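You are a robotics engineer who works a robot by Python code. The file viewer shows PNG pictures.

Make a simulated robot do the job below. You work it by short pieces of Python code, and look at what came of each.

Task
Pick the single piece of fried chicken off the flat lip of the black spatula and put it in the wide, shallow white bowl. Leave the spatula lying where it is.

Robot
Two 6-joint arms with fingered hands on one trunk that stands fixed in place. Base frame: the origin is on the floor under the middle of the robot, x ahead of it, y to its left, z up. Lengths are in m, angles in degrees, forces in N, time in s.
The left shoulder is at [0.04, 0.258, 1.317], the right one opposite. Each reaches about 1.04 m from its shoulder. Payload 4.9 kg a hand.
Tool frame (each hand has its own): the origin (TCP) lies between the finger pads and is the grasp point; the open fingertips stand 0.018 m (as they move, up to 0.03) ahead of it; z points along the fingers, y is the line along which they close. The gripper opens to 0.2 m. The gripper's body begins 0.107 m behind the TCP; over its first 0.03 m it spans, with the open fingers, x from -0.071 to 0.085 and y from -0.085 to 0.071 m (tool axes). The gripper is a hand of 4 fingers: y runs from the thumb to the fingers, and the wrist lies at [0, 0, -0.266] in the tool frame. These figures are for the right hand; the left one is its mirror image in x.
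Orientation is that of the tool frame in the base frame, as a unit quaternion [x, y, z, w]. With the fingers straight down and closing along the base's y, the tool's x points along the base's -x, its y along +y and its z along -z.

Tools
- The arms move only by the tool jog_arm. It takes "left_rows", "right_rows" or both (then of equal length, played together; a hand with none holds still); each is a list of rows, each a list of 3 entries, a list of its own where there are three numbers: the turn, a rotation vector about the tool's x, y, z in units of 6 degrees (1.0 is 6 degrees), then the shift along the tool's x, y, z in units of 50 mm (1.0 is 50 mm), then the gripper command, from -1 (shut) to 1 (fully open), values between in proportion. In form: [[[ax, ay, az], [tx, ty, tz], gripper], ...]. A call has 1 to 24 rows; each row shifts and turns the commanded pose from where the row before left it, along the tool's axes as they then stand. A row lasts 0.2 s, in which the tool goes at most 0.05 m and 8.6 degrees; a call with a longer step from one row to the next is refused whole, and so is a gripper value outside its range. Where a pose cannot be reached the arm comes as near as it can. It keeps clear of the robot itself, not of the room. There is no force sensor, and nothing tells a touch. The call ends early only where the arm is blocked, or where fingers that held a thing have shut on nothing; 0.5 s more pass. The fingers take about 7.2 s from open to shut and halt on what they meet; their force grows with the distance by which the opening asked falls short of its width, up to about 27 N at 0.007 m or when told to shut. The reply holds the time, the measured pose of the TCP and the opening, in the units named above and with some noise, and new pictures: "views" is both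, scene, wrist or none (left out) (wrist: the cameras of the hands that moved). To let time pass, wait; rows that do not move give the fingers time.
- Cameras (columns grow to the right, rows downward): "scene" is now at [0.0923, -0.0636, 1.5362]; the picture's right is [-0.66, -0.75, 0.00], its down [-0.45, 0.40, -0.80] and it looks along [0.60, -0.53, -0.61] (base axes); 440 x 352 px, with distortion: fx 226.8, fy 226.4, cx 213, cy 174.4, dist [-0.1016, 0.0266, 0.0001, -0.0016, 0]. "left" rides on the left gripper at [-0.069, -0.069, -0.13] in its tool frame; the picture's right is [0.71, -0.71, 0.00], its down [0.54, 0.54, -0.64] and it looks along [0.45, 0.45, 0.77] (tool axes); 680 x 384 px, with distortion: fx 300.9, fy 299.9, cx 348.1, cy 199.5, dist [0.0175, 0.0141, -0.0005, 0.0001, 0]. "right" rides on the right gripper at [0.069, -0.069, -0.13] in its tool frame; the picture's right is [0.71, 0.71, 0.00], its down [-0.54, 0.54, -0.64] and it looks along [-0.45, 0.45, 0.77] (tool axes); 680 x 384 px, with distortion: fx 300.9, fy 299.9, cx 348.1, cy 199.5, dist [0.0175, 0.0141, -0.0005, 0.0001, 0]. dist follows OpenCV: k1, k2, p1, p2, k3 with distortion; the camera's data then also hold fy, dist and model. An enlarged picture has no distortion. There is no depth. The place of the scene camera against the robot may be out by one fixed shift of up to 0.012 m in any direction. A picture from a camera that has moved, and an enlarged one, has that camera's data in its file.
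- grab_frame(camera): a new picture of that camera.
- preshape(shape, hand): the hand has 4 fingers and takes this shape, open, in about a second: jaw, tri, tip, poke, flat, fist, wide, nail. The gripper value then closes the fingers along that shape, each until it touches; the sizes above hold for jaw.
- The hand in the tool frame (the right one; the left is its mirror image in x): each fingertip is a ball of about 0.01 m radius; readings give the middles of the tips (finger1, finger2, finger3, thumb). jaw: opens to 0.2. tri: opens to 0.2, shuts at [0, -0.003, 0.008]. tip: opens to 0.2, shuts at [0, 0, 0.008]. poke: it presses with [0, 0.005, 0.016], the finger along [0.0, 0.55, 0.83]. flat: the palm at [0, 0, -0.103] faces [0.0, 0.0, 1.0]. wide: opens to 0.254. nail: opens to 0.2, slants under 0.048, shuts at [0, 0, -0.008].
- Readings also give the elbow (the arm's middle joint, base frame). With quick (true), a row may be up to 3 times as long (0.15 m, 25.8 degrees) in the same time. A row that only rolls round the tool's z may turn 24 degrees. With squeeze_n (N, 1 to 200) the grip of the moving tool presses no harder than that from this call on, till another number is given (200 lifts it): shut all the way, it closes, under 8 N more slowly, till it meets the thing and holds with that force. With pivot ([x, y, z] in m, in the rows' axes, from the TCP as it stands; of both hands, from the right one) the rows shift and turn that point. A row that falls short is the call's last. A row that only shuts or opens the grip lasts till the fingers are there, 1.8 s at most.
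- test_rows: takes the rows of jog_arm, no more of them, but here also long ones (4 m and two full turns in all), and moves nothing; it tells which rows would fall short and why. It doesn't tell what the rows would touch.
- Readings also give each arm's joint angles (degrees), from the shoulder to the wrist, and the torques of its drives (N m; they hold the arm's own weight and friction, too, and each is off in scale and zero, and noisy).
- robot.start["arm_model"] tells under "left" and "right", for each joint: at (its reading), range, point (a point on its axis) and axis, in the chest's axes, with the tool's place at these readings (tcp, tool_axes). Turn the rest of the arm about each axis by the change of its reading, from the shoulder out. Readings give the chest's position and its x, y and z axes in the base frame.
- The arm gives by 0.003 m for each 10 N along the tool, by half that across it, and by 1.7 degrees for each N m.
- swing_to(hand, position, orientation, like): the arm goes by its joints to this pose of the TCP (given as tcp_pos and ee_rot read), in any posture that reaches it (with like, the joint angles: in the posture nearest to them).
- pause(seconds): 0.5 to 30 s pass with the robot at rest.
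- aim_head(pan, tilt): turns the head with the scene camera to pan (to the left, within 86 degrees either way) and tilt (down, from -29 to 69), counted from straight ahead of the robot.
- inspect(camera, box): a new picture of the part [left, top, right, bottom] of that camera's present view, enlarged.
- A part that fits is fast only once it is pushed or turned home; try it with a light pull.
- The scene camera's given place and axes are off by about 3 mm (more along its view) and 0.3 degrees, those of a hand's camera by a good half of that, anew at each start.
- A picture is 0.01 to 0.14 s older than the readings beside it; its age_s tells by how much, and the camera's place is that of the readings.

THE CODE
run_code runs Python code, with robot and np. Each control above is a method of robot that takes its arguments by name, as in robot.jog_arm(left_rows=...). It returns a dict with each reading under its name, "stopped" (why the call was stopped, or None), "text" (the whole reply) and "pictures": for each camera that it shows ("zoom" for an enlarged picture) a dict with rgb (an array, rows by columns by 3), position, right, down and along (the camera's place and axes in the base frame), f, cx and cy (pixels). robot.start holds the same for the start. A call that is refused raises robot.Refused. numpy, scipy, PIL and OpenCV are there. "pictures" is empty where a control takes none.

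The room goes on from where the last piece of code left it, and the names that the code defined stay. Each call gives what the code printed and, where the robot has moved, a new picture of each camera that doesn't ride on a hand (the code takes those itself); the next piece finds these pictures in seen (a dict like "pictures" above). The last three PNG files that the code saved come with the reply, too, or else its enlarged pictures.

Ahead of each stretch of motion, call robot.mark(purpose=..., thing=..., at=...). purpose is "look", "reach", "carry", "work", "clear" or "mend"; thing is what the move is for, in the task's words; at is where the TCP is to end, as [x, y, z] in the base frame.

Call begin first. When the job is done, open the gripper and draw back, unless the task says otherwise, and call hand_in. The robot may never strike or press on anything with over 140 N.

Request:
begin()

```text
The code runs in /workdir/runs/start0.
t: 0.0
left_tcp_pos: [0.7379, -0.0187, 1.1143]
left_ee_rot: [0.249, 0.968, -0.001, 0.0]
left_finger_gap: 0.1999
left_shape: jaw
left_fingertips: [[-0.1102, 0.0002, 0.0082], [0.0002, 0.1104, 0.0083], [0.1093, 0.0003, 0.0083], [-0.0001, -0.1102, 0.0081]]
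left_joint angles: [74.7, -22.9, 0.0, 36.7, 53.4, -147.5, 140.6]
left_joint torques: [33.04, -3.75, 1.12, 11.58, -0.04, 0.06, -0.04]
left_elbow: [0.3766, 0.1131, 1.257]
right_tcp_pos: [0.4517, -0.5138, 1.1544]
right_ee_rot: [0.25, 0.968, 0.0, 0.001]
right_finger_gap: 0.2001
right_shape: jaw
right_fingertips: [[0.1096, -0.0002, 0.008], [-0.0003, 0.1087, 0.0079], [-0.1089, -0.0002, 0.0082], [-0.0005, -0.1096, 0.0085]]
right_joint angles: [3.6, 106.9, 0.0, 110.0, -106.6, 106.3, 104.4]
right_joint torques: [13.21, 21.28, -0.74, -3.58, 0.2, -0.09, 0.13]
right_elbow: [0.0663, -0.6184, 1.4219]
chest position: [-0.0001, 0.0011, 1.3165]
chest axes: [[1.0, 0.0, 0.0], [0.0, 1.0, 0.0], [0.0, 0.0, 1.0]]
head pan, tilt: [-41.3, 37.3]
at 0 s; pictures: scene
```

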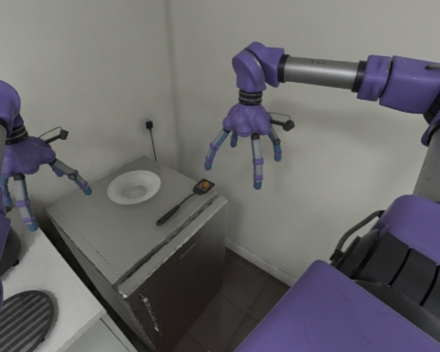

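```python
from PIL import Image
import json
print(robot.start.keys())
print(robot.start['arm_model'])
def save(p,name,scale=1):
    im=Image.fromarray(np.asarray(p['rgb']).astype(np.uint8))
    if scale!=1: im=im.resize((int(im.width*scale),int(im.height*scale)),Image.LANCZOS)
    im.save(name)
def meta(p): return {k:v for k,v in p.items() if k!='rgb'}
s0=robot.start['pictures']['scene']; print(meta(s0))
r=robot.inspect(camera='scene',box=[90,140,240,260]); z0=r['pictures']['zoom']; print(meta(z0)); save(z0,'z0.png')
r=robot.grab_frame(camera='right'); r0=r['pictures']['right']; print(meta(r0)); save(r0,'r0.png',2)
r=robot.grab_frame(camera='left'); l0=r['pictures']['left']; print(meta(l0)); save(l0,'l0.png',2)
```

```text
dict_keys(['stopped', 'text', 't', 'left_tcp_pos', 'left_ee_rot', 'left_finger_gap', 'left_shape', 'left_fingertips', 'left_joint angles', 'left_joint torques', 'left_elbow', 'right_tcp_pos', 'right_ee_rot', 'right_finger_gap', 'right_shape', 'right_fingertips', 'right_joint angles', 'right_joint torques', 'right_elbow', 'chest position', 'chest axes', 'head pan, tilt', 'pictures', 'arm_model'])
{'left': {'at': [74.74, -22.91, 0.0, 36.72, 53.39, -147.5, 140.62], 'range': [[-66.0, 170.0], [-23.0, 147.0], [0.0, 0.0], [2.0, 144.0], [-164.0, 164.0], [-164.0, 164.0], [-172.0, 172.0]], 'point': [[0.04, 0.1816, 0.0], [0.04, 0.2581, 0.0], [0.1395, 0.2145, -0.0271], [0.3802, 0.1128, -0.0589], [0.5014, 0.0655, -0.0403], [0.7367, -0.0189, 0.0632], [0.7367, -0.0189, 0.0082]], 'axis': [[0.0, -1.0, 0.0], [0.2632, 0.0, 0.9647], [0.0, 0.0, 0.0], [-0.3755, -0.9211, 0.1025], [-0.8697, 0.312, -0.3825], [-0.8516, -0.1578, 0.4999], [-0.0003, -0.0001, 1.0]], 'slides': [False, False, False, False, False, False, False], 'tcp': [0.7368, -0.0189, -0.2025], 'tool_axes': [[-0.8756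, 0.483, -0.0002], [0.483, 0.8756, 0.0002], [0.0003, 0.0001, -1.0]]}, 'right': {'at': [3.6, 106.86, 0.0, 110.03, -106.61, 106.25, 104.38], 'range': [[-66.0, 170.0], [-23.0, 147.0], [0.0, 0.0], [2.0, 144.0], [-164.0, 164.0], [-164.0, 164.0], [-172.0, 172.0]], 'point': [[0.04, -0.1817, 0.0], [0.04, -0.2581, 0.0], [0.038, -0.3653, 0.0324], [0.0659, -0.6152, 0.1101], [0.1967, -0.603, 0.1146], [0.4521, -0.5143, 0.1037], [0.4521, -0.5143, 0.0487]], 'axis': [[0.0, -1.0, 0.0], [-0.998, 0.0, -0.0628], [0.0, 0.0, 0.0], [-0.0601, 0.29, 0.9551], [0.9439, 0.3277, -0.0402], [0.2176, 0.8382, -0.5], [0.0001, 0.0001, -1.0]], 'slides': [False, False, False, False, False, False, False], 'tcp': [0.4521, -0.5143, -0.162], 'tool_axes': [[-0.8752, 0.4837, -0.0001], [0.4837, 0.8752, 0.0002], [0.0001, 0.0001, -1.0]]}}
{'position': array([ 0.0923, -0.0636,  1.5362]), 'right': array([-0.6601, -0.7512,  0.    ]), 'down': array([-0.4548,  0.3997, -0.7959]), 'along': array([ 0.5978, -0.5253, -0.6055]), 'f': 226.8, 'cx': 213.0, 'cy': 174.4, 'fy': 226.4, 'dist': array([-1.016e-01,  2.660e-02,  1.000e-04, -1.600e-03,  0.000e+00]), 'model': 'radial', 'age_s': 0.026}
{'position': array([ 0.0923, -0.0636,  1.5362]), 'right': array([-0.6601, -0.7512,  0.    ]), 'down': array([-0.4548,  0.3997, -0.7959]), 'along': array([ 0.5978, -0.5253, -0.6055]), 'f': 637.2, 'cx': 361.0, 'cy': 99.6, 'age_s': 0.026}
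{'position': array([ 0.3595, -0.5396,  1.2847]), 'right': array([-0.2774,  0.9608,  0.    ]), 'down': array([0.736 , 0.2125, 0.6429]), 'along': array([ 0.6176,  0.1783, -0.766 ]), 'f': 300.9, 'cx': 348.1, 'cy': 199.5, 'fy': 299.9, 'dist': array([ 0.0175,  0.0141, -0.0005,  0.0001,  0.    ]), 'model': 'radial', 'age_s': 0.034}
{'position': array([ 0.7642, -0.1138,  1.244 ]), 'right': array([-9.610e-01, -2.767e-01, -3.000e-04]), 'down': array([-0.2121,  0.736 ,  0.643 ]), 'along': array([-0.1777,  0.6179, -0.7659]), 'f': 300.9, 'cx': 348.1, 'cy': 199.5, 'fy': 299.9, 'dist': array([ 0.0175,  0.0141, -0.0005,  0.0001,  0.    ]), 'model': 'radial', 'age_s': 0.038}
at 0 s; pictures: z0.png, r0.png, l0.png
```

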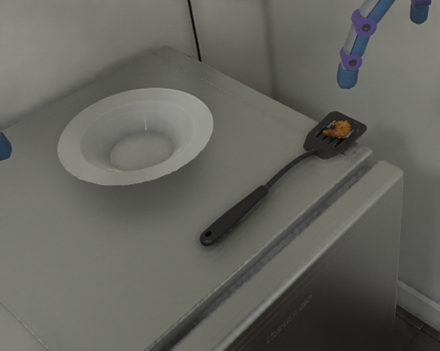

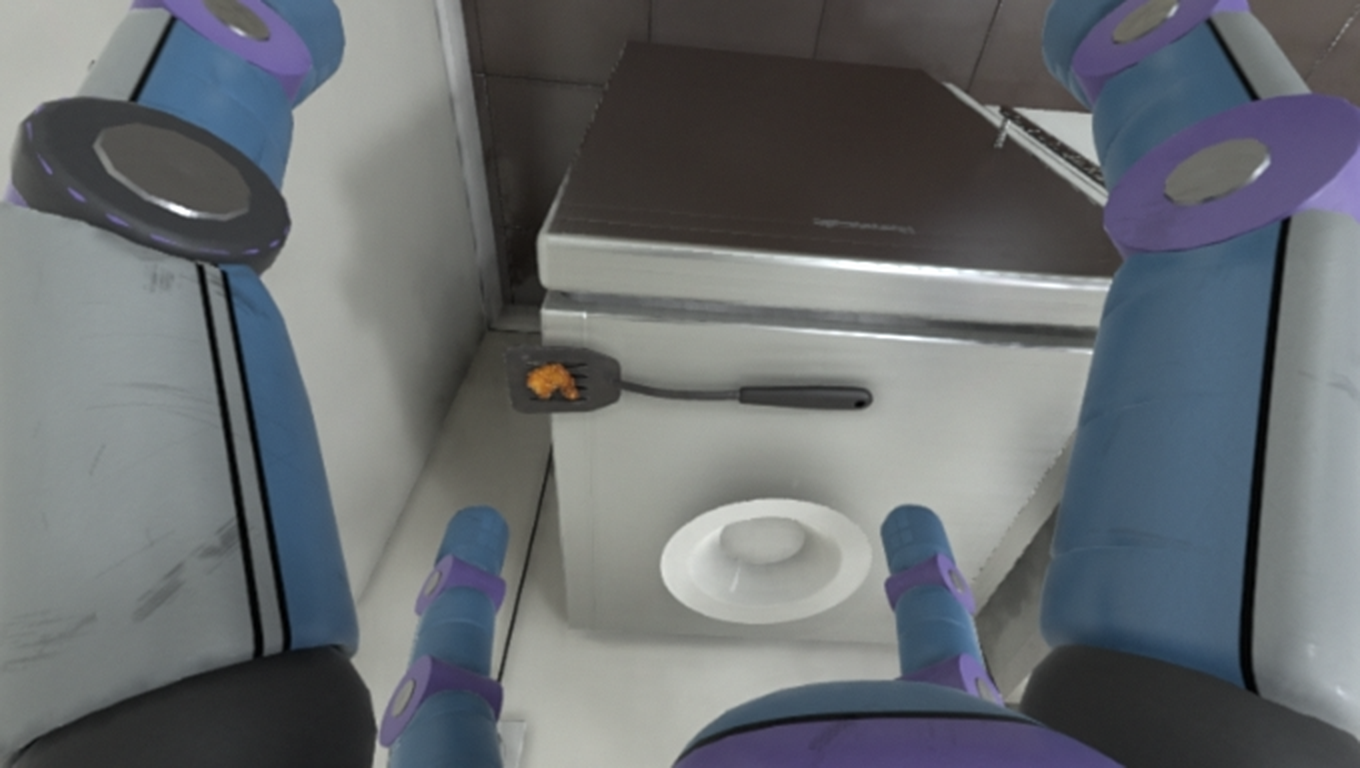

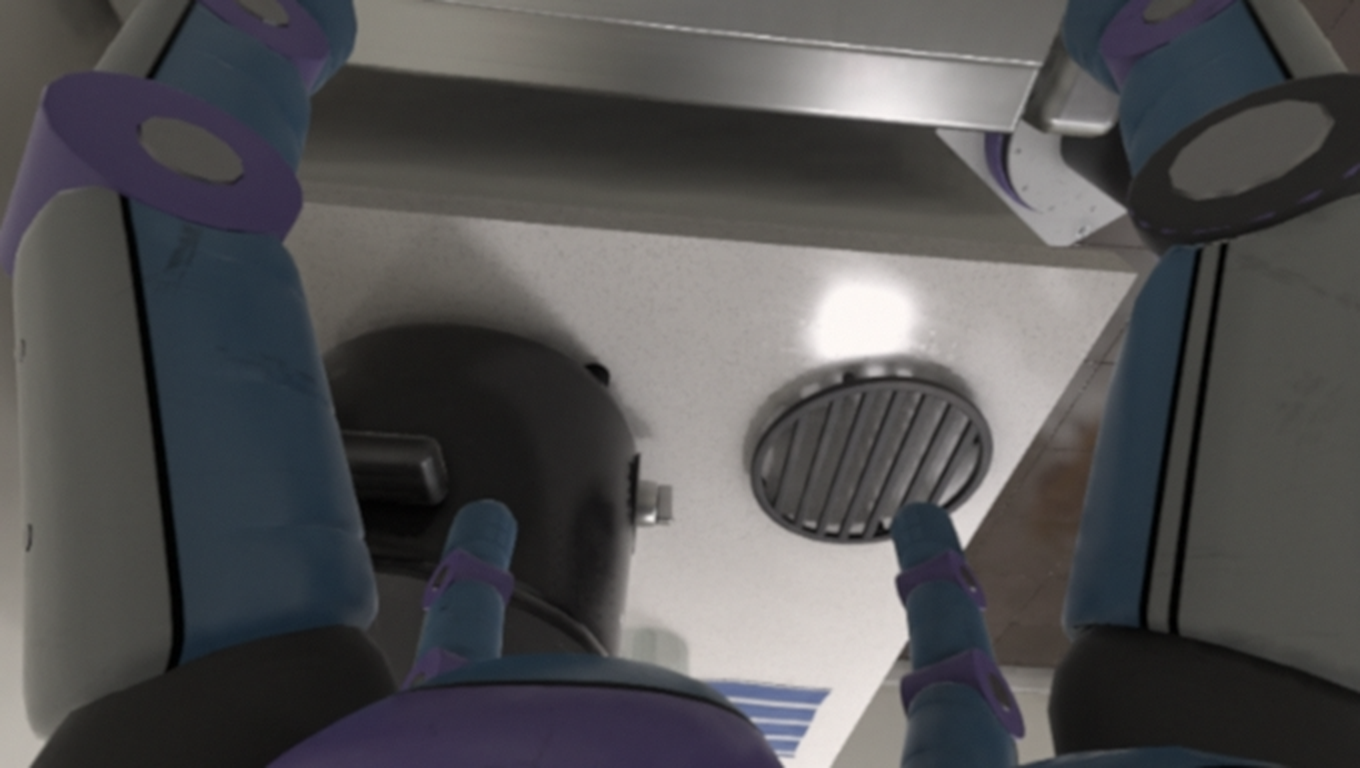

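```python
r=robot.inspect(camera='right',box=[230,155,344,220]); zr=r['pictures']['zoom']; print(meta(zr),zr['rgb'].shape); save(zr,'zr.png',2)
r=robot.inspect(camera='scene',box=[178,165,228,205]); zs=r['pictures']['zoom']; print(meta(zs),zs['rgb'].shape); save(zs,'zs.png',3)
r=robot.inspect(camera='right',box=[220,130,500,330]); zr2=r['pictures']['zoom']; print(meta(zr2),zr2['rgb'].shape); save(zr2,'zr2.png',2)
```

```text
{'position': array([ 0.3595, -0.5396,  1.2847]), 'right': array([-0.2774,  0.9608,  0.    ]), 'down': array([0.736 , 0.2125, 0.6429]), 'along': array([ 0.6176,  0.1783, -0.766 ]), 'f': 1775.9, 'cx': 699.6, 'cy': 263.2, 'age_s': 0.034} (385, 680, 3)
{'position': array([ 0.0923, -0.0636,  1.5362]), 'right': array([-0.6601, -0.7512,  0.    ]), 'down': array([-0.4548,  0.3997, -0.7959]), 'along': array([ 0.5978, -0.5253, -0.6055]), 'f': 1977.6, 'cx': 307.6, 'cy': 82.3, 'age_s': 0.026} (351, 440, 3)
{'position': array([ 0.3595, -0.5396,  1.2847]), 'right': array([-0.2774,  0.9608,  0.    ]), 'down': array([0.736 , 0.2125, 0.6429]), 'along': array([ 0.6176,  0.1783, -0.766 ]), 'f': 578.7, 'cx': 317.4, 'cy': 133.7, 'age_s': 0.034} (385, 680, 3)
at 0 s; pictures: zr.png, zs.png, zr2.png
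```

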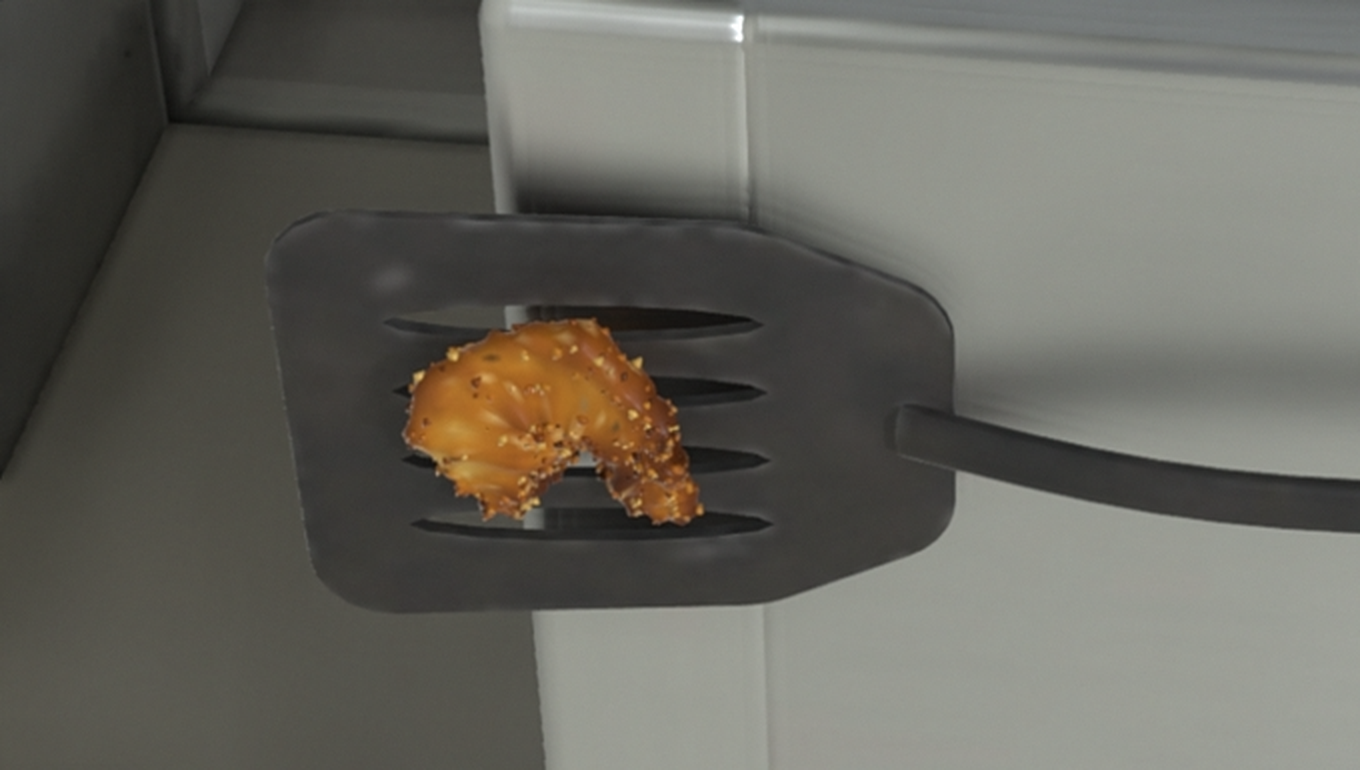

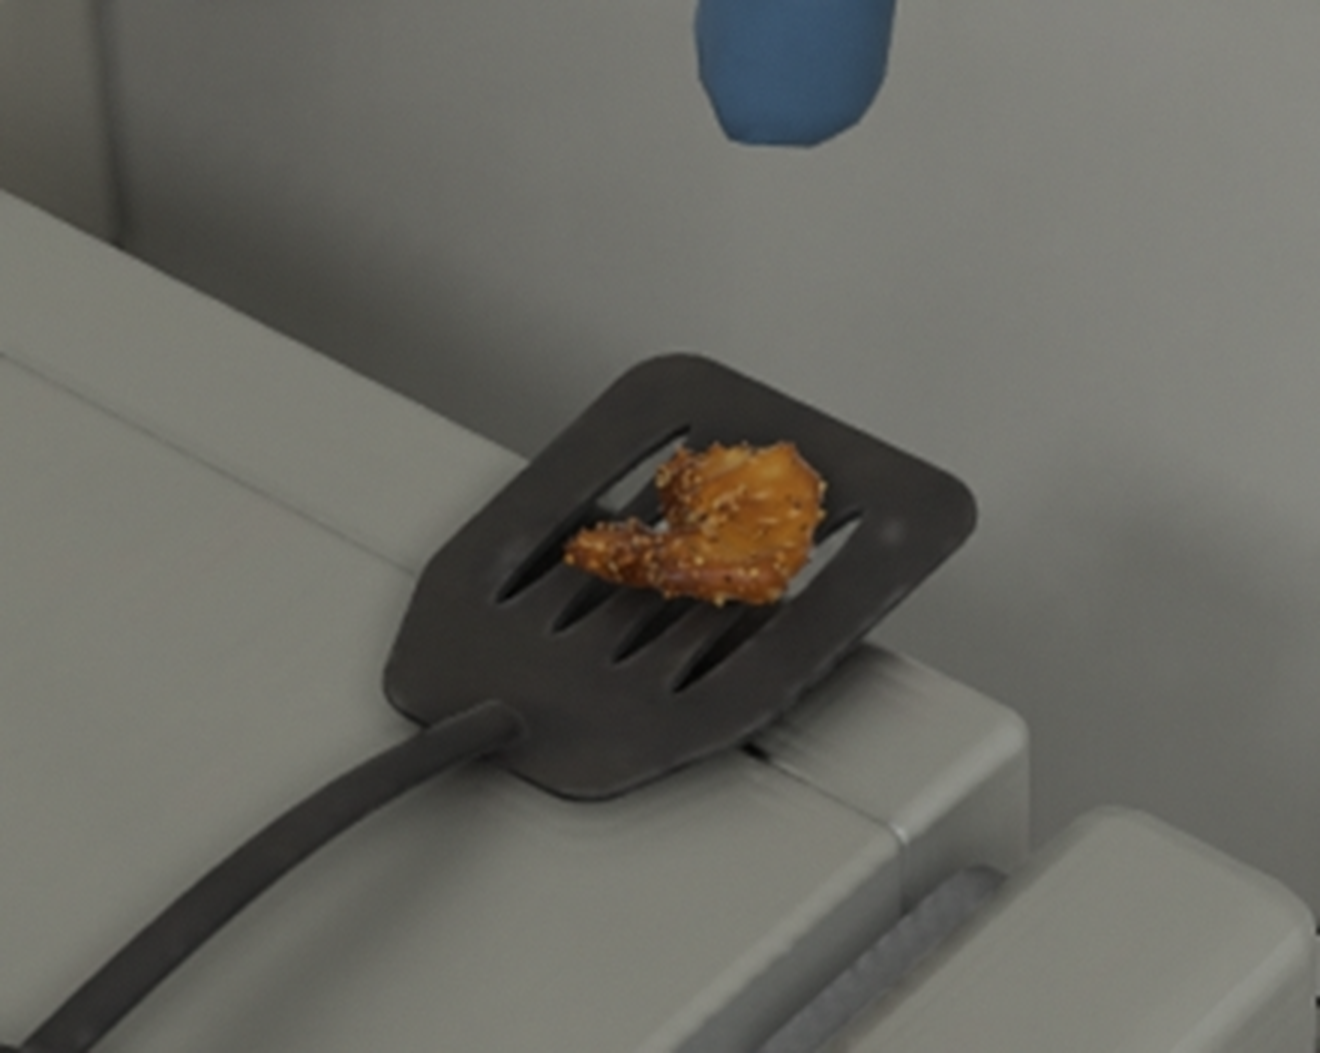

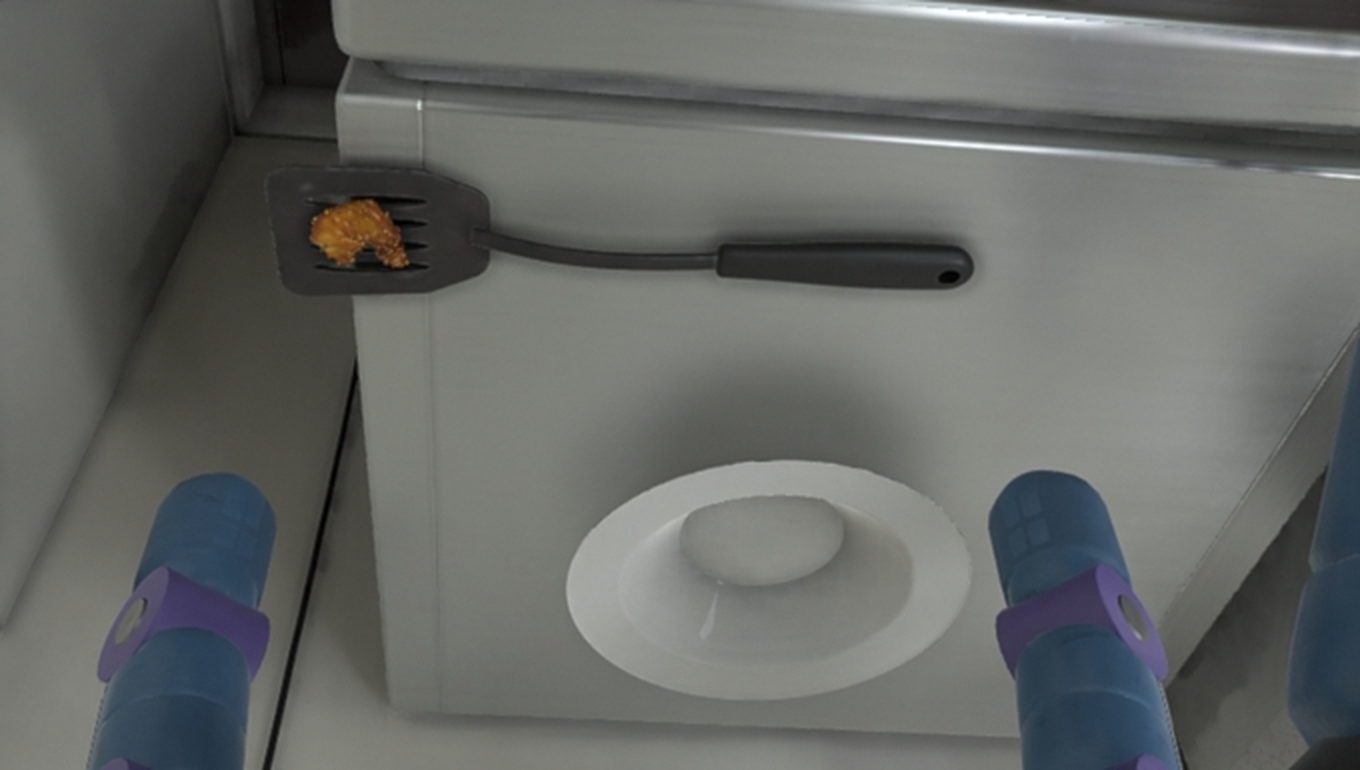

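```python
import cv2
from scipy.spatial.transform import Rotation as R
np.set_printoptions(precision=4,suppress=True)
def ray(p,u,v,sc=1):
    u=(u+0.5)/sc-0.5; v=(v+0.5)/sc-0.5
    if 'dist' in p:
        K=np.array([[p['f'],0,p['cx']],[0,p.get('fy',p['f']),p['cy']],[0,0,1]])
        x,y=cv2.undistortPoints(np.array([[[u,v]]],float),K,np.array(p['dist']))[0,0]
    else: x=(u-p['cx'])/p['f']; y=(v-p['cy'])/p['f']
    d=np.array(p['along'])+x*np.array(p['right'])+y*np.array(p['down'])
    return np.array(p['position']),d/np.linalg.norm(d)
def tri(*rays):
    A=np.zeros((3,3));b=np.zeros(3)
    for o,d in rays:
        M=np.eye(3)-np.outer(d,d);A+=M;b+=M@o
    X=np.linalg.solve(A,b)
    return X,[float(np.round(np.linalg.norm(np.cross(X-o,d)),4)) for o,d in rays]
def onz(r,z):
    o,d=r; return o+d*(z-o[2])/d[2]
def proj(p,X,sc=1):
    d=np.array(X)-p['position']; x=d@p['right']/(d@p['along']); y=d@p['down']/(d@p['along'])
    if 'dist' in p:
        k1,k2,p1,p2,k3=p['dist']; r2=x*x+y*y; k=1+k1*r2+k2*r2*r2+k3*r2**3
        x,y=x*k+2*p1*x*y+p2*(r2+2*x*x), y*k+p1*(r2+2*y*y)+2*p2*x*y
    return (np.array([p['f']*x+p['cx'],p.get('fy',p['f'])*y+p['cy']])+0.5)*sc-0.5
pairs={'s1far':((384,322),(863,511)),'s1h':((765,323),(675,692)),'s2h':((768,392),(612,662)),'s3h':((771,459),(552,633)),'s4h':((775,524),(496,602)),'s4far':((411,523),(691,425)),
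'neck':((900,430),(510,715)),'wingtip':((695,515),(568,552)),'dark spot':((476,382),(793,501)),'crumb':((415,378),(823,486)),'seam corner':((738,25),(900,835)),'spot':((393,277),(893,531))}
for k,(a,b) in pairs.items(): print(k,*tri(ray(zr,*a,2),ray(zs,*b,3)))
print('hole',*tri(ray(zr2,949,276,2),ray(z0,208,234)))
print('bowl bottom',*tri(ray(zr2,762,538,2),ray(z0,142,153)))
r=robot.inspect(camera='scene',box=[100,160,170,216]); zb=r['pictures']['zoom']; save(zb,'zb.png',3)
r=robot.inspect(camera='right',box=[315,240,450,316]); zrb=r['pictures']['zoom']; save(zrb,'zrb.png',2)
```

```text
s1far [ 0.716  -0.5984  0.8498] [0.0017, 0.0017]
s1h [ 0.701  -0.5424  0.8489] [0.0019, 0.0019]
s2h [ 0.7151 -0.5397  0.8479] [0.002, 0.002]
s3h [ 0.7288 -0.5371  0.8473] [0.0019, 0.0019]
s4h [ 0.7412 -0.5342  0.8481] [0.0019, 0.0019]
s4far [ 0.7549 -0.5902  0.8504] [0.0017, 0.0017]
neck [ 0.7174 -0.5185  0.8469] [0.0017, 0.0017]
wingtip [ 0.736  -0.5467  0.856 ] [0.0019, 0.0019]
dark spot [ 0.716  -0.5825  0.8602] [0.0023, 0.0023]
crumb [ 0.7194 -0.5918  0.8572] [0.0016, 0.0016]
seam corner [ 0.656  -0.5553  0.8387] [0.0019, 0.0019]
spot [ 0.7066 -0.5978  0.851 ] [0.0021, 0.0021]
hole [ 0.6688 -0.292   0.858 ] [0.002, 0.002]
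bowl bottom [ 0.8985 -0.3031  0.8472] [0.0, 0.0]
at 0 s; pictures: zb.png, zrb.png
```

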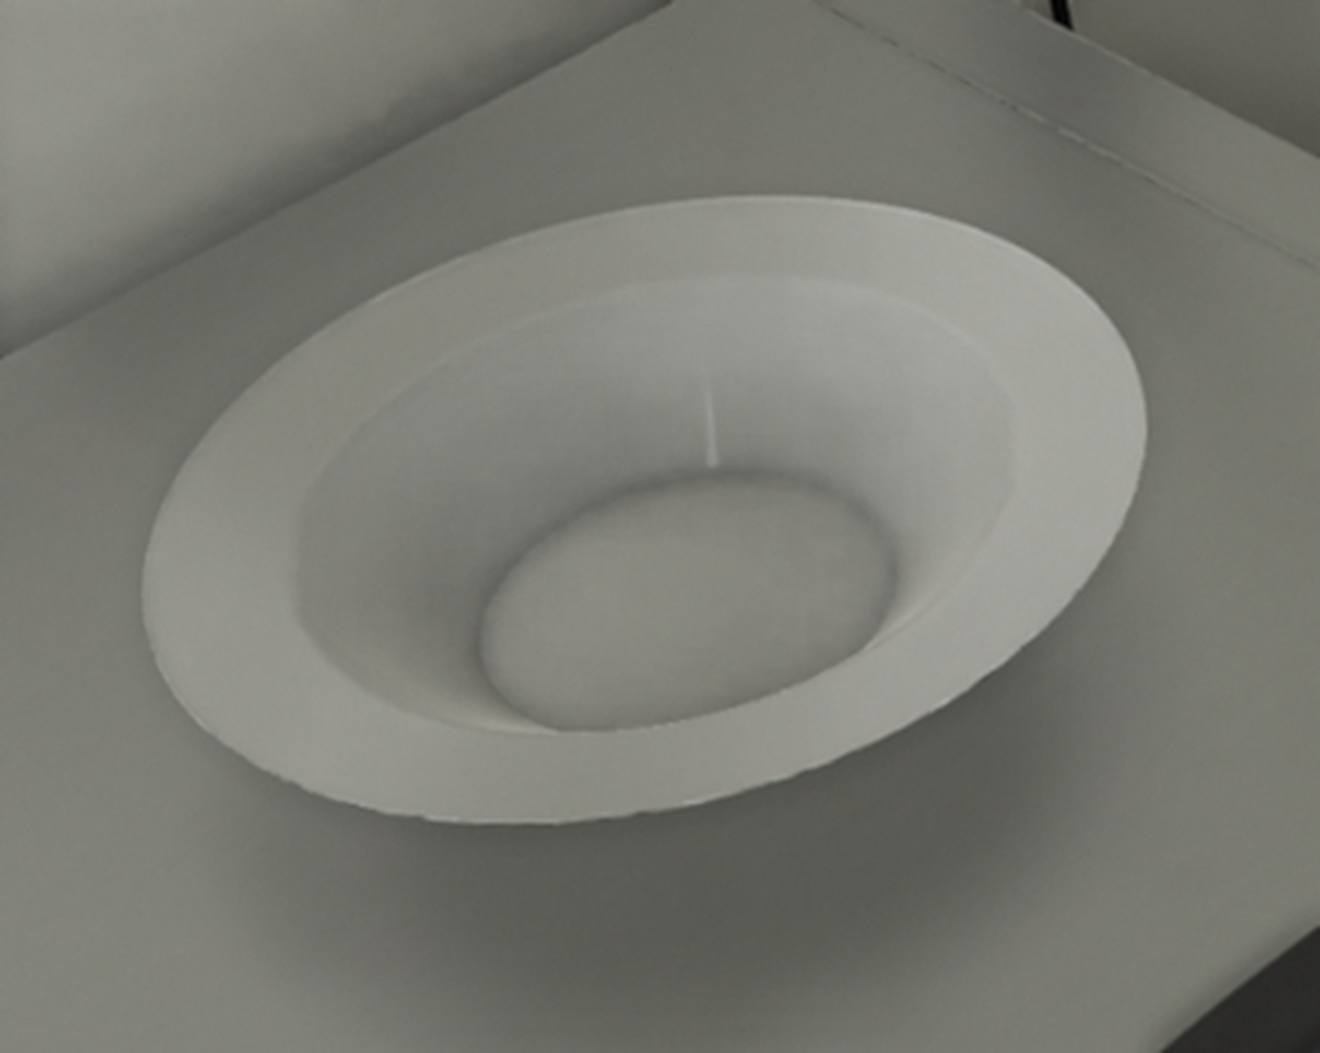

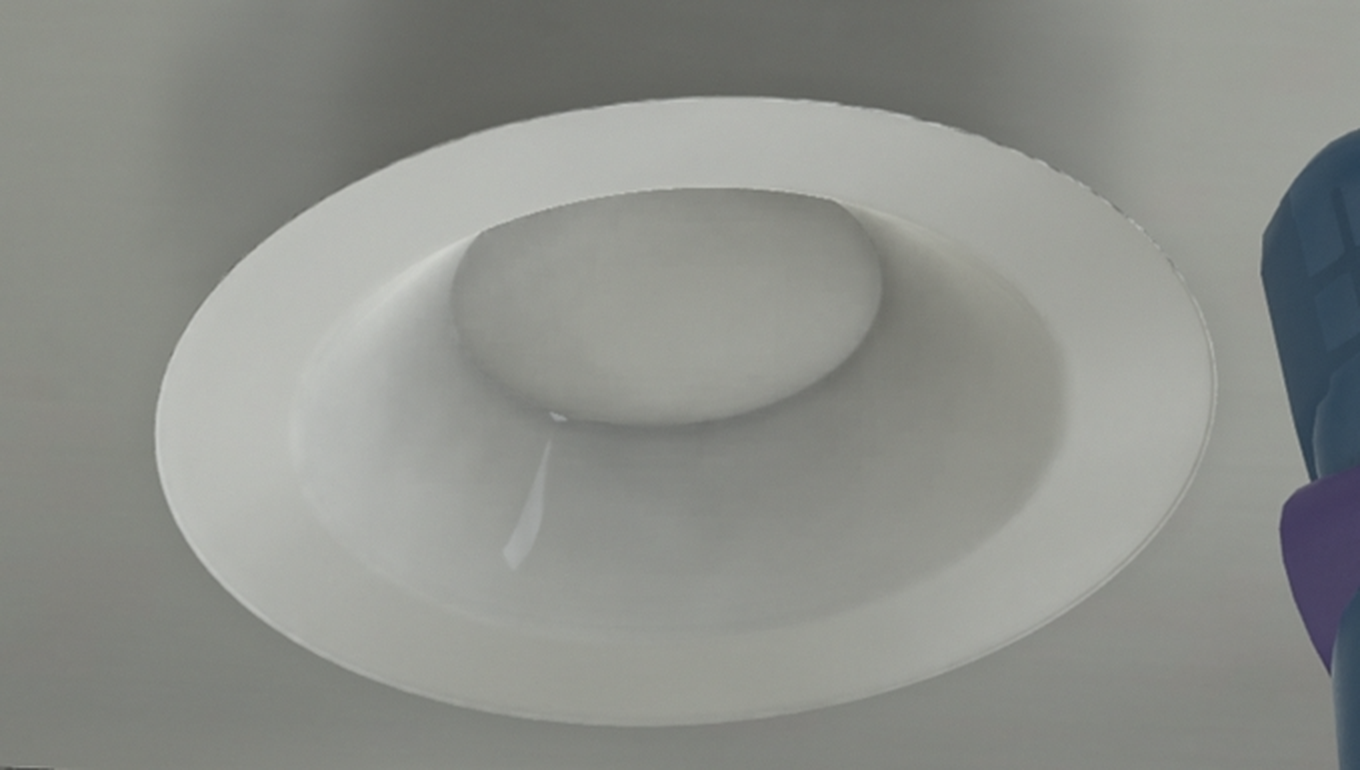

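```python
from scipy.optimize import least_squares
def fitc(sets,x0):
    def res(x):
        out=[]
        for p,sc,pts in sets:
            for u,v in pts: out.append(np.linalg.norm(onz(ray(p,u,v,sc),x[2])[:2]-x[:2])-x[3])
        return out
    s=least_squares(res,x0); return s.x,np.abs(s.fun).max()
print('rim',fitc([(zb,3,[(142,590),(500,824),(1147,420),(780,195),(400,283),(950,700),(250,760),(1050,262)]),(zrb,2,[(155,435),(730,96),(1217,380),(650,726),(300,645),(1050,166),(300,213),(1050,620)])],[.9,-.3,.89,.1]))
print('inner',fitc([(zb,3,[(295,570),(560,733),(1018,440),(750,275),(450,358),(800,685)]),(zrb,2,[(291,430),(710,187),(1070,390),(660,640),(480,232),(840,202)])],[.9,-.3,.89,.1]))
print('bottom',fitc([(zb,3,[(480,635),(730,472),(897,570),(560,515),(850,500),(520,710),(870,640)]),(zrb,2,[(451,300),(882,280),(660,427),(520,397),(820,370),(470,245),(860,225)])],[.9,-.3,.85,.05]))
def topmap(p,z,c,half=0.07,n=980):
    # up = +x, left = +y
    g=np.linspace(half,-half,n)
    X=c[0]+g[:,None]+0*g[None,:]; Y=c[1]+g[None,:]+0*g[:,None]
    d=np.stack([X,Y,np.full_like(X,z)],-1)-p['position']
    w=d@p['along']; u=p['f']*(d@p['right'])/w+p['cx']; v=p['f']*(d@p['down'])/w+p['cy']
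    im=cv2.remap(np.asarray(p['rgb']).astype(np.uint8),u.astype(np.float32),v.astype(np.float32),cv2.INTER_CUBIC)
    for k in np.arange(np.ceil((c[0]-half)*100),(c[0]+half)*100):
        i=int((c[0]+half-k/100)/(2*half)*n); cv2.line(im,(0,i),(n,i),(0,255,255),1); cv2.putText(im,'%.2f'%(k/100),(2,i-2),0,0.5,(255,255,0),1)
    for k in np.arange(np.ceil((c[1]-half)*100),(c[1]+half)*100):
        j=int((c[1]+half-k/100)/(2*half)*n); cv2.line(im,(j,0),(j,n),(0,255,255),1); cv2.putText(im,'%.2f'%(k/100),(j+2,14),0,0.5,(255,255,0),1)
    return im
Image.fromarray(topmap(zr,0.856,(0.725,-0.57))).save('t1.png')
Image.fromarray(topmap(zs,0.856,(0.725,-0.57))).save('t2.png')
print('edge',onz(ray(zr,495,200,2),0.840),onz(ray(zr,535,620,2),0.840))
```

```text
rim (array([ 0.8976, -0.3051,  0.8895,  0.1176]), np.float64(0.0038942938954598383))
inner (array([ 0.8974, -0.3057,  0.8864,  0.086 ]), np.float64(0.0035087469213800904))
bottom (array([ 0.8994, -0.3046,  0.8489,  0.0502]), np.float64(0.005751956664145241))
edge [ 0.6939 -0.5859  0.84  ] [ 0.7777 -0.5693  0.84  ]
at 0 s; pictures: t1.png, t2.png
```

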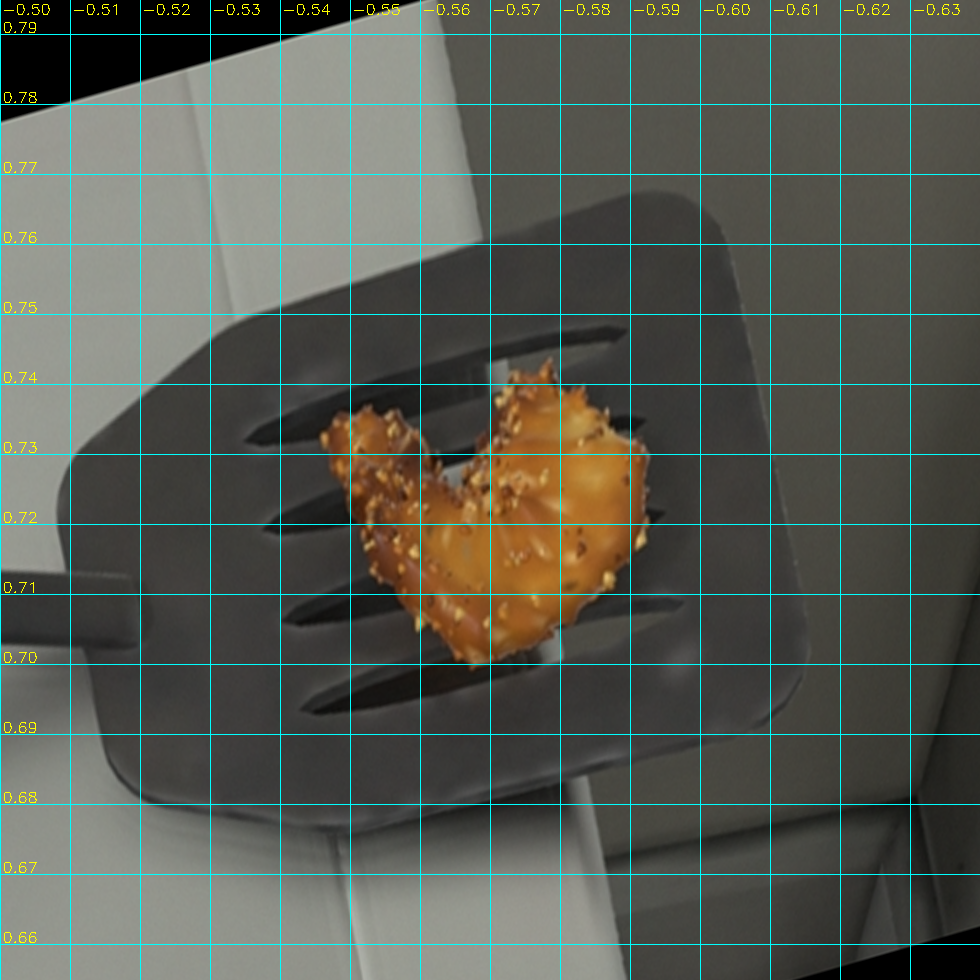

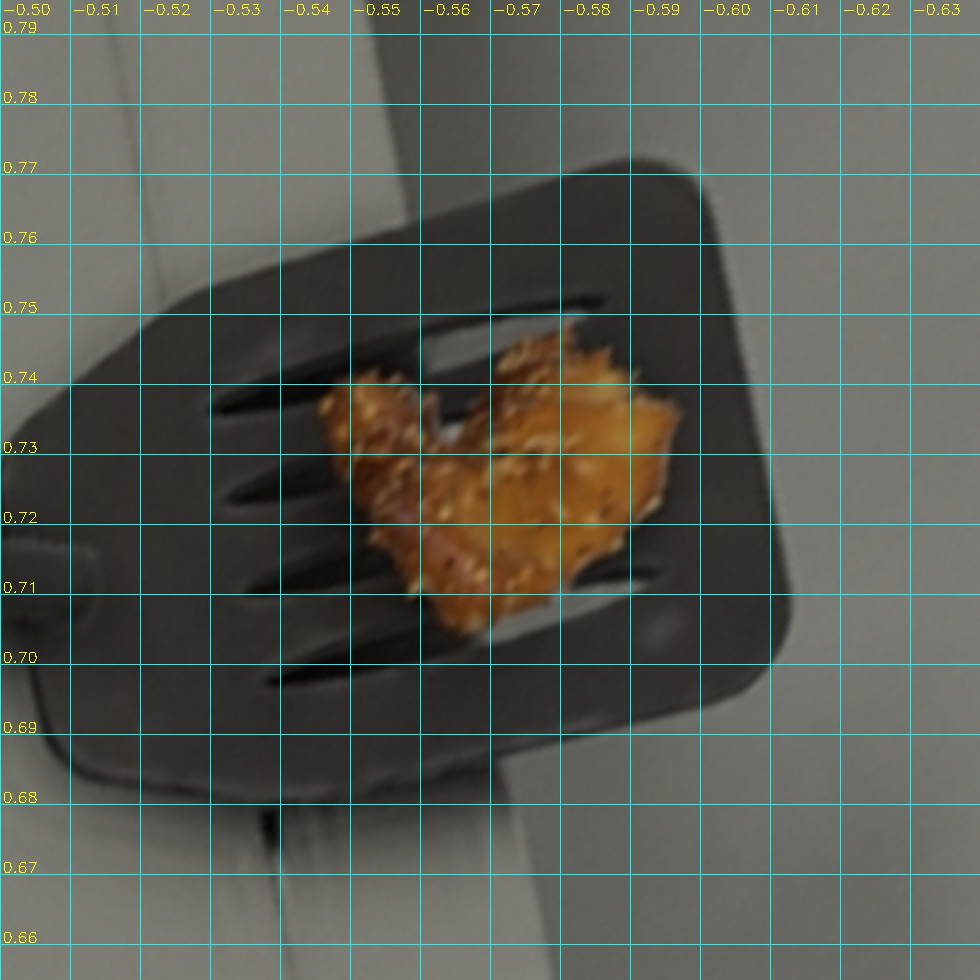

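```python
print('wall base',onz(ray(r0,503,305,2),0),onz(ray(r0,468,20,2),0))
def Rdown(yaw_y,tilt=0,tdir=0):
    a=np.radians(yaw_y); y=np.array([np.cos(a),np.sin(a),0]); z=np.array([0,0,-1.]); x=np.cross(y,z)
    B=R.from_matrix(np.stack([x,y,z],1)); t=np.radians(tdir)
    ax=np.array([np.sin(t),-np.cos(t),0])
    return R.from_rotvec(ax*np.radians(tilt))*B
def rows_from(p0,R0,poses):
    rows=[];p=np.array(p0);Q=R0
    for P,Rn,g in poses:
        rv=np.degrees((Q.inv()*Rn).as_rotvec())/6; t=Q.inv().apply(np.array(P)-p)/0.05
        rows.append([rv.tolist(),t.tolist(),float(g)]);p=np.array(P);Q=Rn
    return rows
st=robot.start; p0=np.array(st['right_tcp_pos']);R0=R.from_quat(st['right_ee_rot'])
print(Rdown(30,10,0).apply([0,0,1]))
for tilt in [0,2,4,6]:
    r=robot.test_rows(right_rows=rows_from(p0,R0,[((0.722,-0.571,0.95),Rdown(32,tilt,-25),0),((0.722,-0.571,0.868),Rdown(32,tilt,-25),0)]))
    print(tilt,r['text'])
for tilt in [20,24,27,30]:
    r=robot.test_rows(right_rows=rows_from(p0,R0,[((0.722,-0.571,0.95),Rdown(32,4,-25),0),((0.89,-0.305,0.95),Rdown(42,tilt,-3),0),((0.895,-0.305,0.875),Rdown(42,tilt,-3),0)]))
    print(tilt,r['text'])
```

```text
wall base [ 1.2353 -0.782   0.    ] [ 0.6484 -0.8858  0.    ]
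[ 0.1736  0.     -0.9848]
0 right hand would fall short: row 1, 2 (row 1: joint 2 at its end (1 is at the shoulder); short by 0.105 m and 9.0 degrees; another posture of the arm reaches the last pose)
right fingertips at the last pose, as now bent (base frame): [[0.664, -0.479, 0.86], [0.814, -0.513, 0.86], [0.78, -0.664, 0.86], [0.629, -0.63, 0.86]]
2 right hand would fall short: row 1, 2 (row 1: joint 2 at its end (1 is at the shoulder); short by 0.099 m and 8.0 degrees; another posture of the arm reaches the last pose)
right fingertips at the last pose, as now bent (base frame): [[0.664, -0.479, 0.857], [0.814, -0.513, 0.862], [0.78, -0.664, 0.863], [0.629, -0.63, 0.858]]
4 right hand would fall short: row 1, 2 (row 1: joint 2 at its end (1 is at the shoulder); short by 0.091 m and 8.0 degrees; another posture of the arm reaches the last pose)
right fingertips at the last pose, as now bent (base frame): [[0.665, -0.479, 0.854], [0.815, -0.514, 0.864], [0.78, -0.664, 0.866], [0.629, -0.63, 0.856]]
6 right hand would fall short: row 1, 2 (row 1: joint 2 at its end (1 is at the shoulder); short by 0.085 m and 7.0 degrees; another posture of the arm reaches the last pose)
right fingertips at the last pose, as now bent (base frame): [[0.665, -0.479, 0.85], [0.815, -0.514, 0.866], [0.78, -0.664, 0.869], [0.63, -0.63, 0.854]]
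20 right hand would fall short: row 1, 2, 3 (row 1: joint 2 at its end (1 is at the shoulder); short by 0.091 m and 8.0 degrees; no clear posture reaches the last pose from here; it does with the tool turned by [-2.0, -30.0, 0.0] degrees about the base axes)
right fingertips at the last pose, as now bent (base frame): [[0.829, -0.224, 0.841], [0.974, -0.232, 0.893], [0.966, -0.386, 0.893], [0.821, -0.379, 0.841]]
24 right hand would fall short: row 1, 2, 3 (row 1: joint 2 at its end (1 is at the shoulder); short by 0.091 m and 8.0 degrees; another posture of the arm reaches the last pose)
right fingertips at the last pose, as now bent (base frame): [[0.832, -0.225, 0.836], [0.972, -0.232, 0.899], [0.964, -0.386, 0.899], [0.823, -0.379, 0.836]]
27 right hand would fall short: row 1, 2, 3 (row 1: joint 2 at its end (1 is at the shoulder); short by 0.091 m and 8.0 degrees; another posture of the arm reaches the last pose)
right fingertips at the last pose, as now bent (base frame): [[0.834, -0.225, 0.833], [0.971, -0.232, 0.903], [0.963, -0.386, 0.902], [0.825, -0.379, 0.832]]
30 right hand would fall short: row 1, 2, 3 (row 1: joint 2 at its end (1 is at the shoulder); short by 0.091 m and 8.0 degrees; another posture of the arm reaches the last pose)
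right fingertips at the last pose, as now bent (base frame): [[0.836, -0.225, 0.829], [0.97, -0.232, 0.906], [0.962, -0.386, 0.906], [0.827, -0.379, 0.829]]
at 0 s; pictures: scene
```

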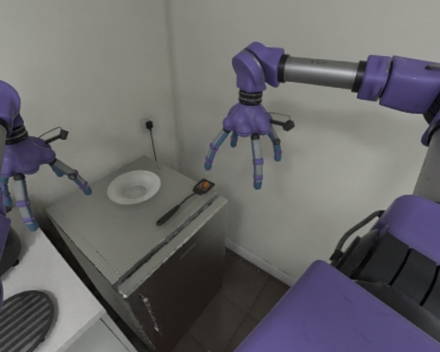

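```python
AM=robot.start['arm_model']; CH=np.array([0,0,1.3167])
IDX=[0,1,3,4,5,6]
def fk(q,side='right',full=False):
    m=AM[side]; Rm=np.eye(3); t=np.zeros(3); pts=[]
    for k,i in enumerate(IDX):
        a=np.array(m['axis'][i]); a=a/np.linalg.norm(a); p=np.array(m['point'][i])
        pts.append(Rm@p+t+CH)
        Ri=cv2.Rodrigues(a*np.radians(q[k]-m['at'][i]))[0]
        t=t+Rm@(p-Ri@p); Rm=Rm@Ri
    P=Rm@np.array(m['tcp'])+t+CH; T=Rm@np.array(m['tool_axes']).T
    return (P,T,pts) if full else (P,T)
LO=np.array([AM['right']['range'][i][0] for i in IDX]);HI=np.array([AM['right']['range'][i][1] for i in IDX])
def ik(P,Q,q0,side='right'):
    M=Q.as_matrix()
    def res(q):
        p,T=fk(q,side); return np.r_[p-P,0.2*R.from_matrix(T@M.T).as_rotvec()]
    s=least_squares(res,np.clip(q0,LO+1e-3,HI-1e-3),bounds=(LO,HI),max_nfev=60)
    return s.x,np.linalg.norm(s.fun)
rng=np.random.default_rng(0)
def allik(P,Q,side='right',n=30):
    out=[]
    for _ in range(n):
        q,e=ik(np.array(P),Q,rng.uniform(LO,HI),side)
        if e<5e-4 and not any(np.abs(q-o).max()<3 for o in out): out.append(q)
    return out
qs=np.array([AM['right']['at'][i] for i in IDX]); print('now',qs)
for name,P,Q in [('start',p0,R0),('grasp',(0.722,-0.571,0.868),Rdown(32,0,-25)),('grasp4',(0.722,-0.571,0.868),Rdown(32,4,-25)),('hover',(0.722,-0.571,0.95),Rdown(32,0,-25)),('bowl',(0.895,-0.305,0.875),Rdown(42,27,-3)),('bowlhover',(0.88,-0.305,0.94),Rdown(42,27,-3))]:
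    print(name)
    for q in allik(P,Q): print('  ',np.round(q,1),'elbow',fk(q,full=True)[2][2])
```

```text
now [   3.6   106.86  110.03 -106.61  106.25  104.38]
start
   [  24.2   73.8  110.3  157.9 -164.    35.4] elbow [ 0.1124 -0.6165  1.2354]
   [   4.   106.3  110.2 -107.3  106.8  104.4] elbow [ 0.0654 -0.6162  1.4235]
   [   4.   106.3  110.3  140.5 -106.8   -7.7] elbow [ 0.0654 -0.6163  1.4234]
grasp
   [ 65.6  24.2  16.7 158.3 101.5  93.3] elbow [ 0.3634 -0.411   1.2058]
   [  65.6   24.2   16.7   41.3 -101.6  -23.7] elbow [ 0.3634 -0.411   1.2057]
grasp4
   [  54.5   25.2   35.4   48.2 -107.4  -18.1] elbow [ 0.334  -0.417   1.1475]
   [ 54.5  25.2  35.4 159.7 107.4  93.4] elbow [ 0.334  -0.417   1.1476]
hover
   [  62.5   25.7   33.6   53.5 -121.7  -11.5] elbow [ 0.3535 -0.4197  1.1904]
   [ 62.5  25.7  33.6 149.8 121.7  84.8] elbow [ 0.3535 -0.4197  1.1905]
bowl
   [ 59.8   3.2  28.3 161.5  71.9 115.3] elbow [ 0.3785 -0.2786  1.1576]
   [ 59.8   3.1  28.3  21.4 -71.9 -24.8] elbow [ 0.3785 -0.2786  1.1576]
bowlhover
   [ 54.9   3.5  46.6  27.8 -88.7 -18.3] elbow [ 0.3636 -0.2807  1.1294]
   [ 54.9   3.5  46.6 155.7  88.7 109.5] elbow [ 0.3636 -0.2807  1.1294]
at 0 s; pictures: none, as the robot has not moved
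```

```python
wa=np.array([1.2353,-0.782]);wb=np.array([0.6484,-0.8858]);wd=(wa-wb)/np.linalg.norm(wa-wb);wn=np.array([-wd[1],wd[0]])
HP=np.array([[.12,0,.018],[-.12,0,.018],[0,.12,.018],[0,-.12,.018],[.085,-.085,-.13]])
def report(path):
    P0=fk(path[0])[0];P1=fk(path[-1])[0];d=(P1-P0)/np.linalg.norm(P1-P0)
    for q in path:
        P,T,pts=fk(q,full=True); H=P+HP@T.T
        s=np.clip((P-P0)@d,0,np.linalg.norm(P1-P0))
        print(np.round(q),np.round(P,3),'z',np.round(T[:,2],2),'dev %.3f'%np.linalg.norm(P-P0-s*d),'wall hand %.3f wrist %.3f'%(((H[:,:2]-wb)@wn).min(),(pts[4][:2]-wb)@wn),'minz %.3f'%H[:,2].min())
for zt in [0.96]:
  for seed in [[62,25,33,53,-121,-11],[62,25,33,150,121,85]]:
    q1,e=ik(np.array([0.715,-0.568,zt]),Rdown(32,2,-25),np.array(seed,float)); print(e)
    report([qs+(q1-qs)*s for s in np.linspace(0,1,11)])
```

```text
6.271993695005434e-09
[   4.  107.  110. -107.  106.  104.] [ 0.452 -0.514  1.155] z [ 0.  0. -1.] dev 0.000 wall hand 0.307 wrist 0.400 minz 1.137
[  9.  99. 103. -90.  83.  93.] [ 0.557 -0.484  1.2  ] z [ 0.38  0.31 -0.87] dev 0.106 wall hand 0.314 wrist 0.348 minz 1.136
[ 14.  91.  97. -73.  60.  82.] [ 0.649 -0.488  1.296] z [ 0.72  0.48 -0.5 ] dev 0.233 wall hand 0.300 wrist 0.299 minz 1.210
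[ 20.  83.  90. -57.  36.  71.] [ 0.706 -0.553  1.406] z [ 0.92  0.4  -0.03] dev 0.354 wall hand 0.228 wrist 0.256 minz 1.291
[ 25.  75.  84. -40.  13.  60.] [ 0.725 -0.672  1.476] z [0.94 0.08 0.33] dev 0.447 wall hand 0.102 wrist 0.221 minz 1.320
[ 30.  67.  77. -24. -10.  49.] [ 0.719 -0.807  1.464] z [ 0.84 -0.36  0.4 ] dev 0.496 wall hand -0.024 wrist 0.198 minz 1.303
[ 36.  59.  71.  -7. -34.  38.] [ 0.711 -0.902  1.367] z [ 0.7  -0.69  0.17] dev 0.491 wall hand -0.094 wrist 0.188 minz 1.232
[ 41.  51.  64.  10. -57.  27.] [ 0.712 -0.915  1.222] z [ 0.56 -0.79 -0.25] dev 0.423 wall hand -0.114 wrist 0.193 minz 1.117
[ 46.  43.  57.  26. -80.  16.] [ 0.721 -0.842  1.083] z [ 0.42 -0.63 -0.66] dev 0.300 wall hand -0.066 wrist 0.214 minz 1.003
[  52.   35.   51.   43. -104.    5.] [ 0.724 -0.711  0.993] z [ 0.25 -0.31 -0.92] dev 0.147 wall hand 0.041 wrist 0.252 minz 0.937
[  57.   27.   44.   60. -127.   -6.] [ 0.715 -0.568  0.96 ] z [ 0.03 -0.01 -1.  ] dev 0.000 wall hand 0.190 wrist 0.307 minz 0.938
4.878616439513579e-09
[   4.  107.  110. -107.  106.  104.] [ 0.452 -0.514  1.155] z [ 0.  0. -1.] dev 0.000 wall hand 0.307 wrist 0.400 minz 1.137
[  9.  99. 103. -81. 108. 102.] [ 0.45  -0.419  1.21 ] z [-0.02  0.56 -0.83] dev 0.110 wall hand 0.420 wrist 0.348 minz 1.139
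[ 14.  91.  97. -55. 110. 100.] [ 0.448 -0.37   1.33 ] z [-0.03  0.93 -0.37] dev 0.227 wall hand 0.429 wrist 0.299 minz 1.228
[ 20.  83.  90. -30. 112.  98.] [ 0.431 -0.402  1.471] z [-0.12  0.97  0.22] dev 0.337 wall hand 0.403 wrist 0.256 minz 1.368
[ 25.  75.  84.  -4. 115.  96.] [ 0.398 -0.517  1.574] z [-0.29  0.66  0.69] dev 0.422 wall hand 0.342 wrist 0.221 minz 1.429
[ 30.  67.  77.  21. 117.  94.] [ 0.368 -0.681  1.588] z [-0.48  0.12  0.87] dev 0.472 wall hand 0.146 wrist 0.198 minz 1.416
[ 36.  59.  71.  47. 119.  92.] [ 0.368 -0.835  1.501] z [-0.59 -0.44  0.67] dev 0.479 wall hand -0.017 wrist 0.188 minz 1.358
[ 41.  51.  64.  72. 121.  90.] [ 0.415 -0.92   1.338] z [-0.56 -0.81  0.19] dev 0.446 wall hand -0.089 wrist 0.193 minz 1.234
[ 46.  43.  57.  98. 123.  88.] [ 0.506 -0.898  1.156] z [-0.39 -0.84 -0.38] dev 0.374 wall hand -0.070 wrist 0.214 minz 1.055
[ 52.  35.  51. 124. 125.  86.] [ 0.618 -0.77   1.015] z [-0.15 -0.53 -0.83] dev 0.218 wall hand 0.007 wrist 0.252 minz 0.947
[ 57.  27.  44. 149. 127.  83.] [ 0.715 -0.568  0.96 ] z [ 0.03 -0.01 -1.  ] dev 0.000 wall hand 0.190 wrist 0.307 minz 0.938
at 0 s; pictures: none, as the robot has not moved
```

```python
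from scipy.optimize import minimize
import time
PH=np.array([0.715,-0.569,0.95]); RH=Rdown(32,1,-25)
def cost(qm,verbose=False):
    Ps=[];Ts=[];pen=0
    for s in np.linspace(0,1,9):
        P,T,pts=fk(qs+(qm-qs)*s,full=True);Ps.append(P);Ts.append(T);H=P+HP@T.T
        pen+=max(0,0.15-((H[:,:2]-wb)@wn).min())+max(0,0.96-H[:,2].min())+max(0,H[:,1].max()+0.25)
    Ps=np.array(Ps)
    L=np.linalg.norm(np.diff(Ps,axis=0),axis=1).sum()+np.linalg.norm(PH-Ps[-1])
    ang=lambda A,B: np.arccos(np.clip((np.trace(A.T@B)-1)/2,-1,1))
    A=sum(ang(a,b) for a,b in zip(Ts[:-1],Ts[1:])); A2=ang(Ts[-1],RH.as_matrix())
    if verbose: print('L',L,'A',np.degrees(A),np.degrees(A2),'pen',pen)
    return L+0.1*(A+A2)+3*pen
t0=time.time();sols=[]
for seed in [[10,65,90,0,-30,20],[0,60,100,-40,-30,60],[20,55,90,60,-30,-20]]:
    s=minimize(cost,seed,method='Powell',bounds=[(-50,90),(20,68),(30,135),(-150,150),(-120,-25),(-160,160)],options={'maxfev':2500})
    print(np.round(s.x),s.fun);cost(s.x,True);sols.append(s)
print(time.time()-t0,'straight',np.linalg.norm(PH-p0))
qm=min(sols,key=lambda s:s.fun).x
report([qs+(qm-qs)*s for s in np.linspace(0,1,11)])
```

```text
[ -6.  36. 104. -88. -25.  64.] 0.9704814244764024
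L 0.5457115143702659 A 133.38426605922015 109.99096507310978 pen 0
[-10.  51. 102. -92. -25. 122.] 0.8885988848090309
L 0.505909058868534 A 114.86180908536164 104.40330974438388 pen 3.497646616779093e-11
[  6.  51.  95.  -7. -25. 102.] 1.2456573021377746
L 0.7719464330704486 A 157.7532500023933 113.66308506792794 pen 0
2.8115110397338867 straight 0.33786578696281167
[   4.  107.  110. -107.  106.  104.] [ 0.452 -0.514  1.155] z [ 0.  0. -1.] dev 0.000 wall hand 0.307 wrist 0.400 minz 1.137
[   2.  101.  109. -105.   93.  106.] [ 0.501 -0.505  1.125] z [ 0.16  0.08 -0.98] dev 0.022 wall hand 0.304 wrist 0.387 minz 1.090
[   1.   96.  108. -104.   80.  108.] [ 0.547 -0.492  1.103] z [ 0.33  0.17 -0.93] dev 0.041 wall hand 0.309 wrist 0.377 minz 1.052
[  -1.   90.  108. -102.   67.  110.] [ 0.591 -0.478  1.089] z [ 0.48  0.25 -0.84] dev 0.055 wall hand 0.318 wrist 0.370 minz 1.025
[  -2.   84.  107. -101.   54.  111.] [ 0.629 -0.466  1.084] z [ 0.63  0.31 -0.72] dev 0.064 wall hand 0.327 wrist 0.366 minz 1.008
[ -3.  79. 106. -99.  41. 113.] [ 0.66  -0.459  1.084] z [ 0.75  0.34 -0.56] dev 0.068 wall hand 0.333 wrist 0.365 minz 0.999
[ -5.  73. 105. -98.  27. 115.] [ 0.684 -0.458  1.09 ] z [ 0.86  0.34 -0.39] dev 0.066 wall hand 0.334 wrist 0.367 minz 0.998
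[ -6.  68. 104. -97.  14. 117.] [ 0.699 -0.465  1.097] z [ 0.93  0.29 -0.22] dev 0.060 wall hand 0.317 wrist 0.372 minz 1.002
[ -8.  62. 103. -95.   1. 118.] [ 0.704 -0.479  1.104] z [ 0.98  0.21 -0.04] dev 0.048 wall hand 0.296 wrist 0.381 minz 0.990
[ -9.  57. 102. -94. -12. 120.] [ 0.698 -0.499  1.107] z [0.99 0.1  0.12] dev 0.028 wall hand 0.273 wrist 0.393 minz 0.974
[-10.  51. 102. -92. -25. 122.] [ 0.681 -0.522  1.107] z [ 0.96 -0.04  0.26] dev 0.000 wall hand 0.253 wrist 0.408 minz 0.960
at 0 s; pictures: none, as the robot has not moved
```

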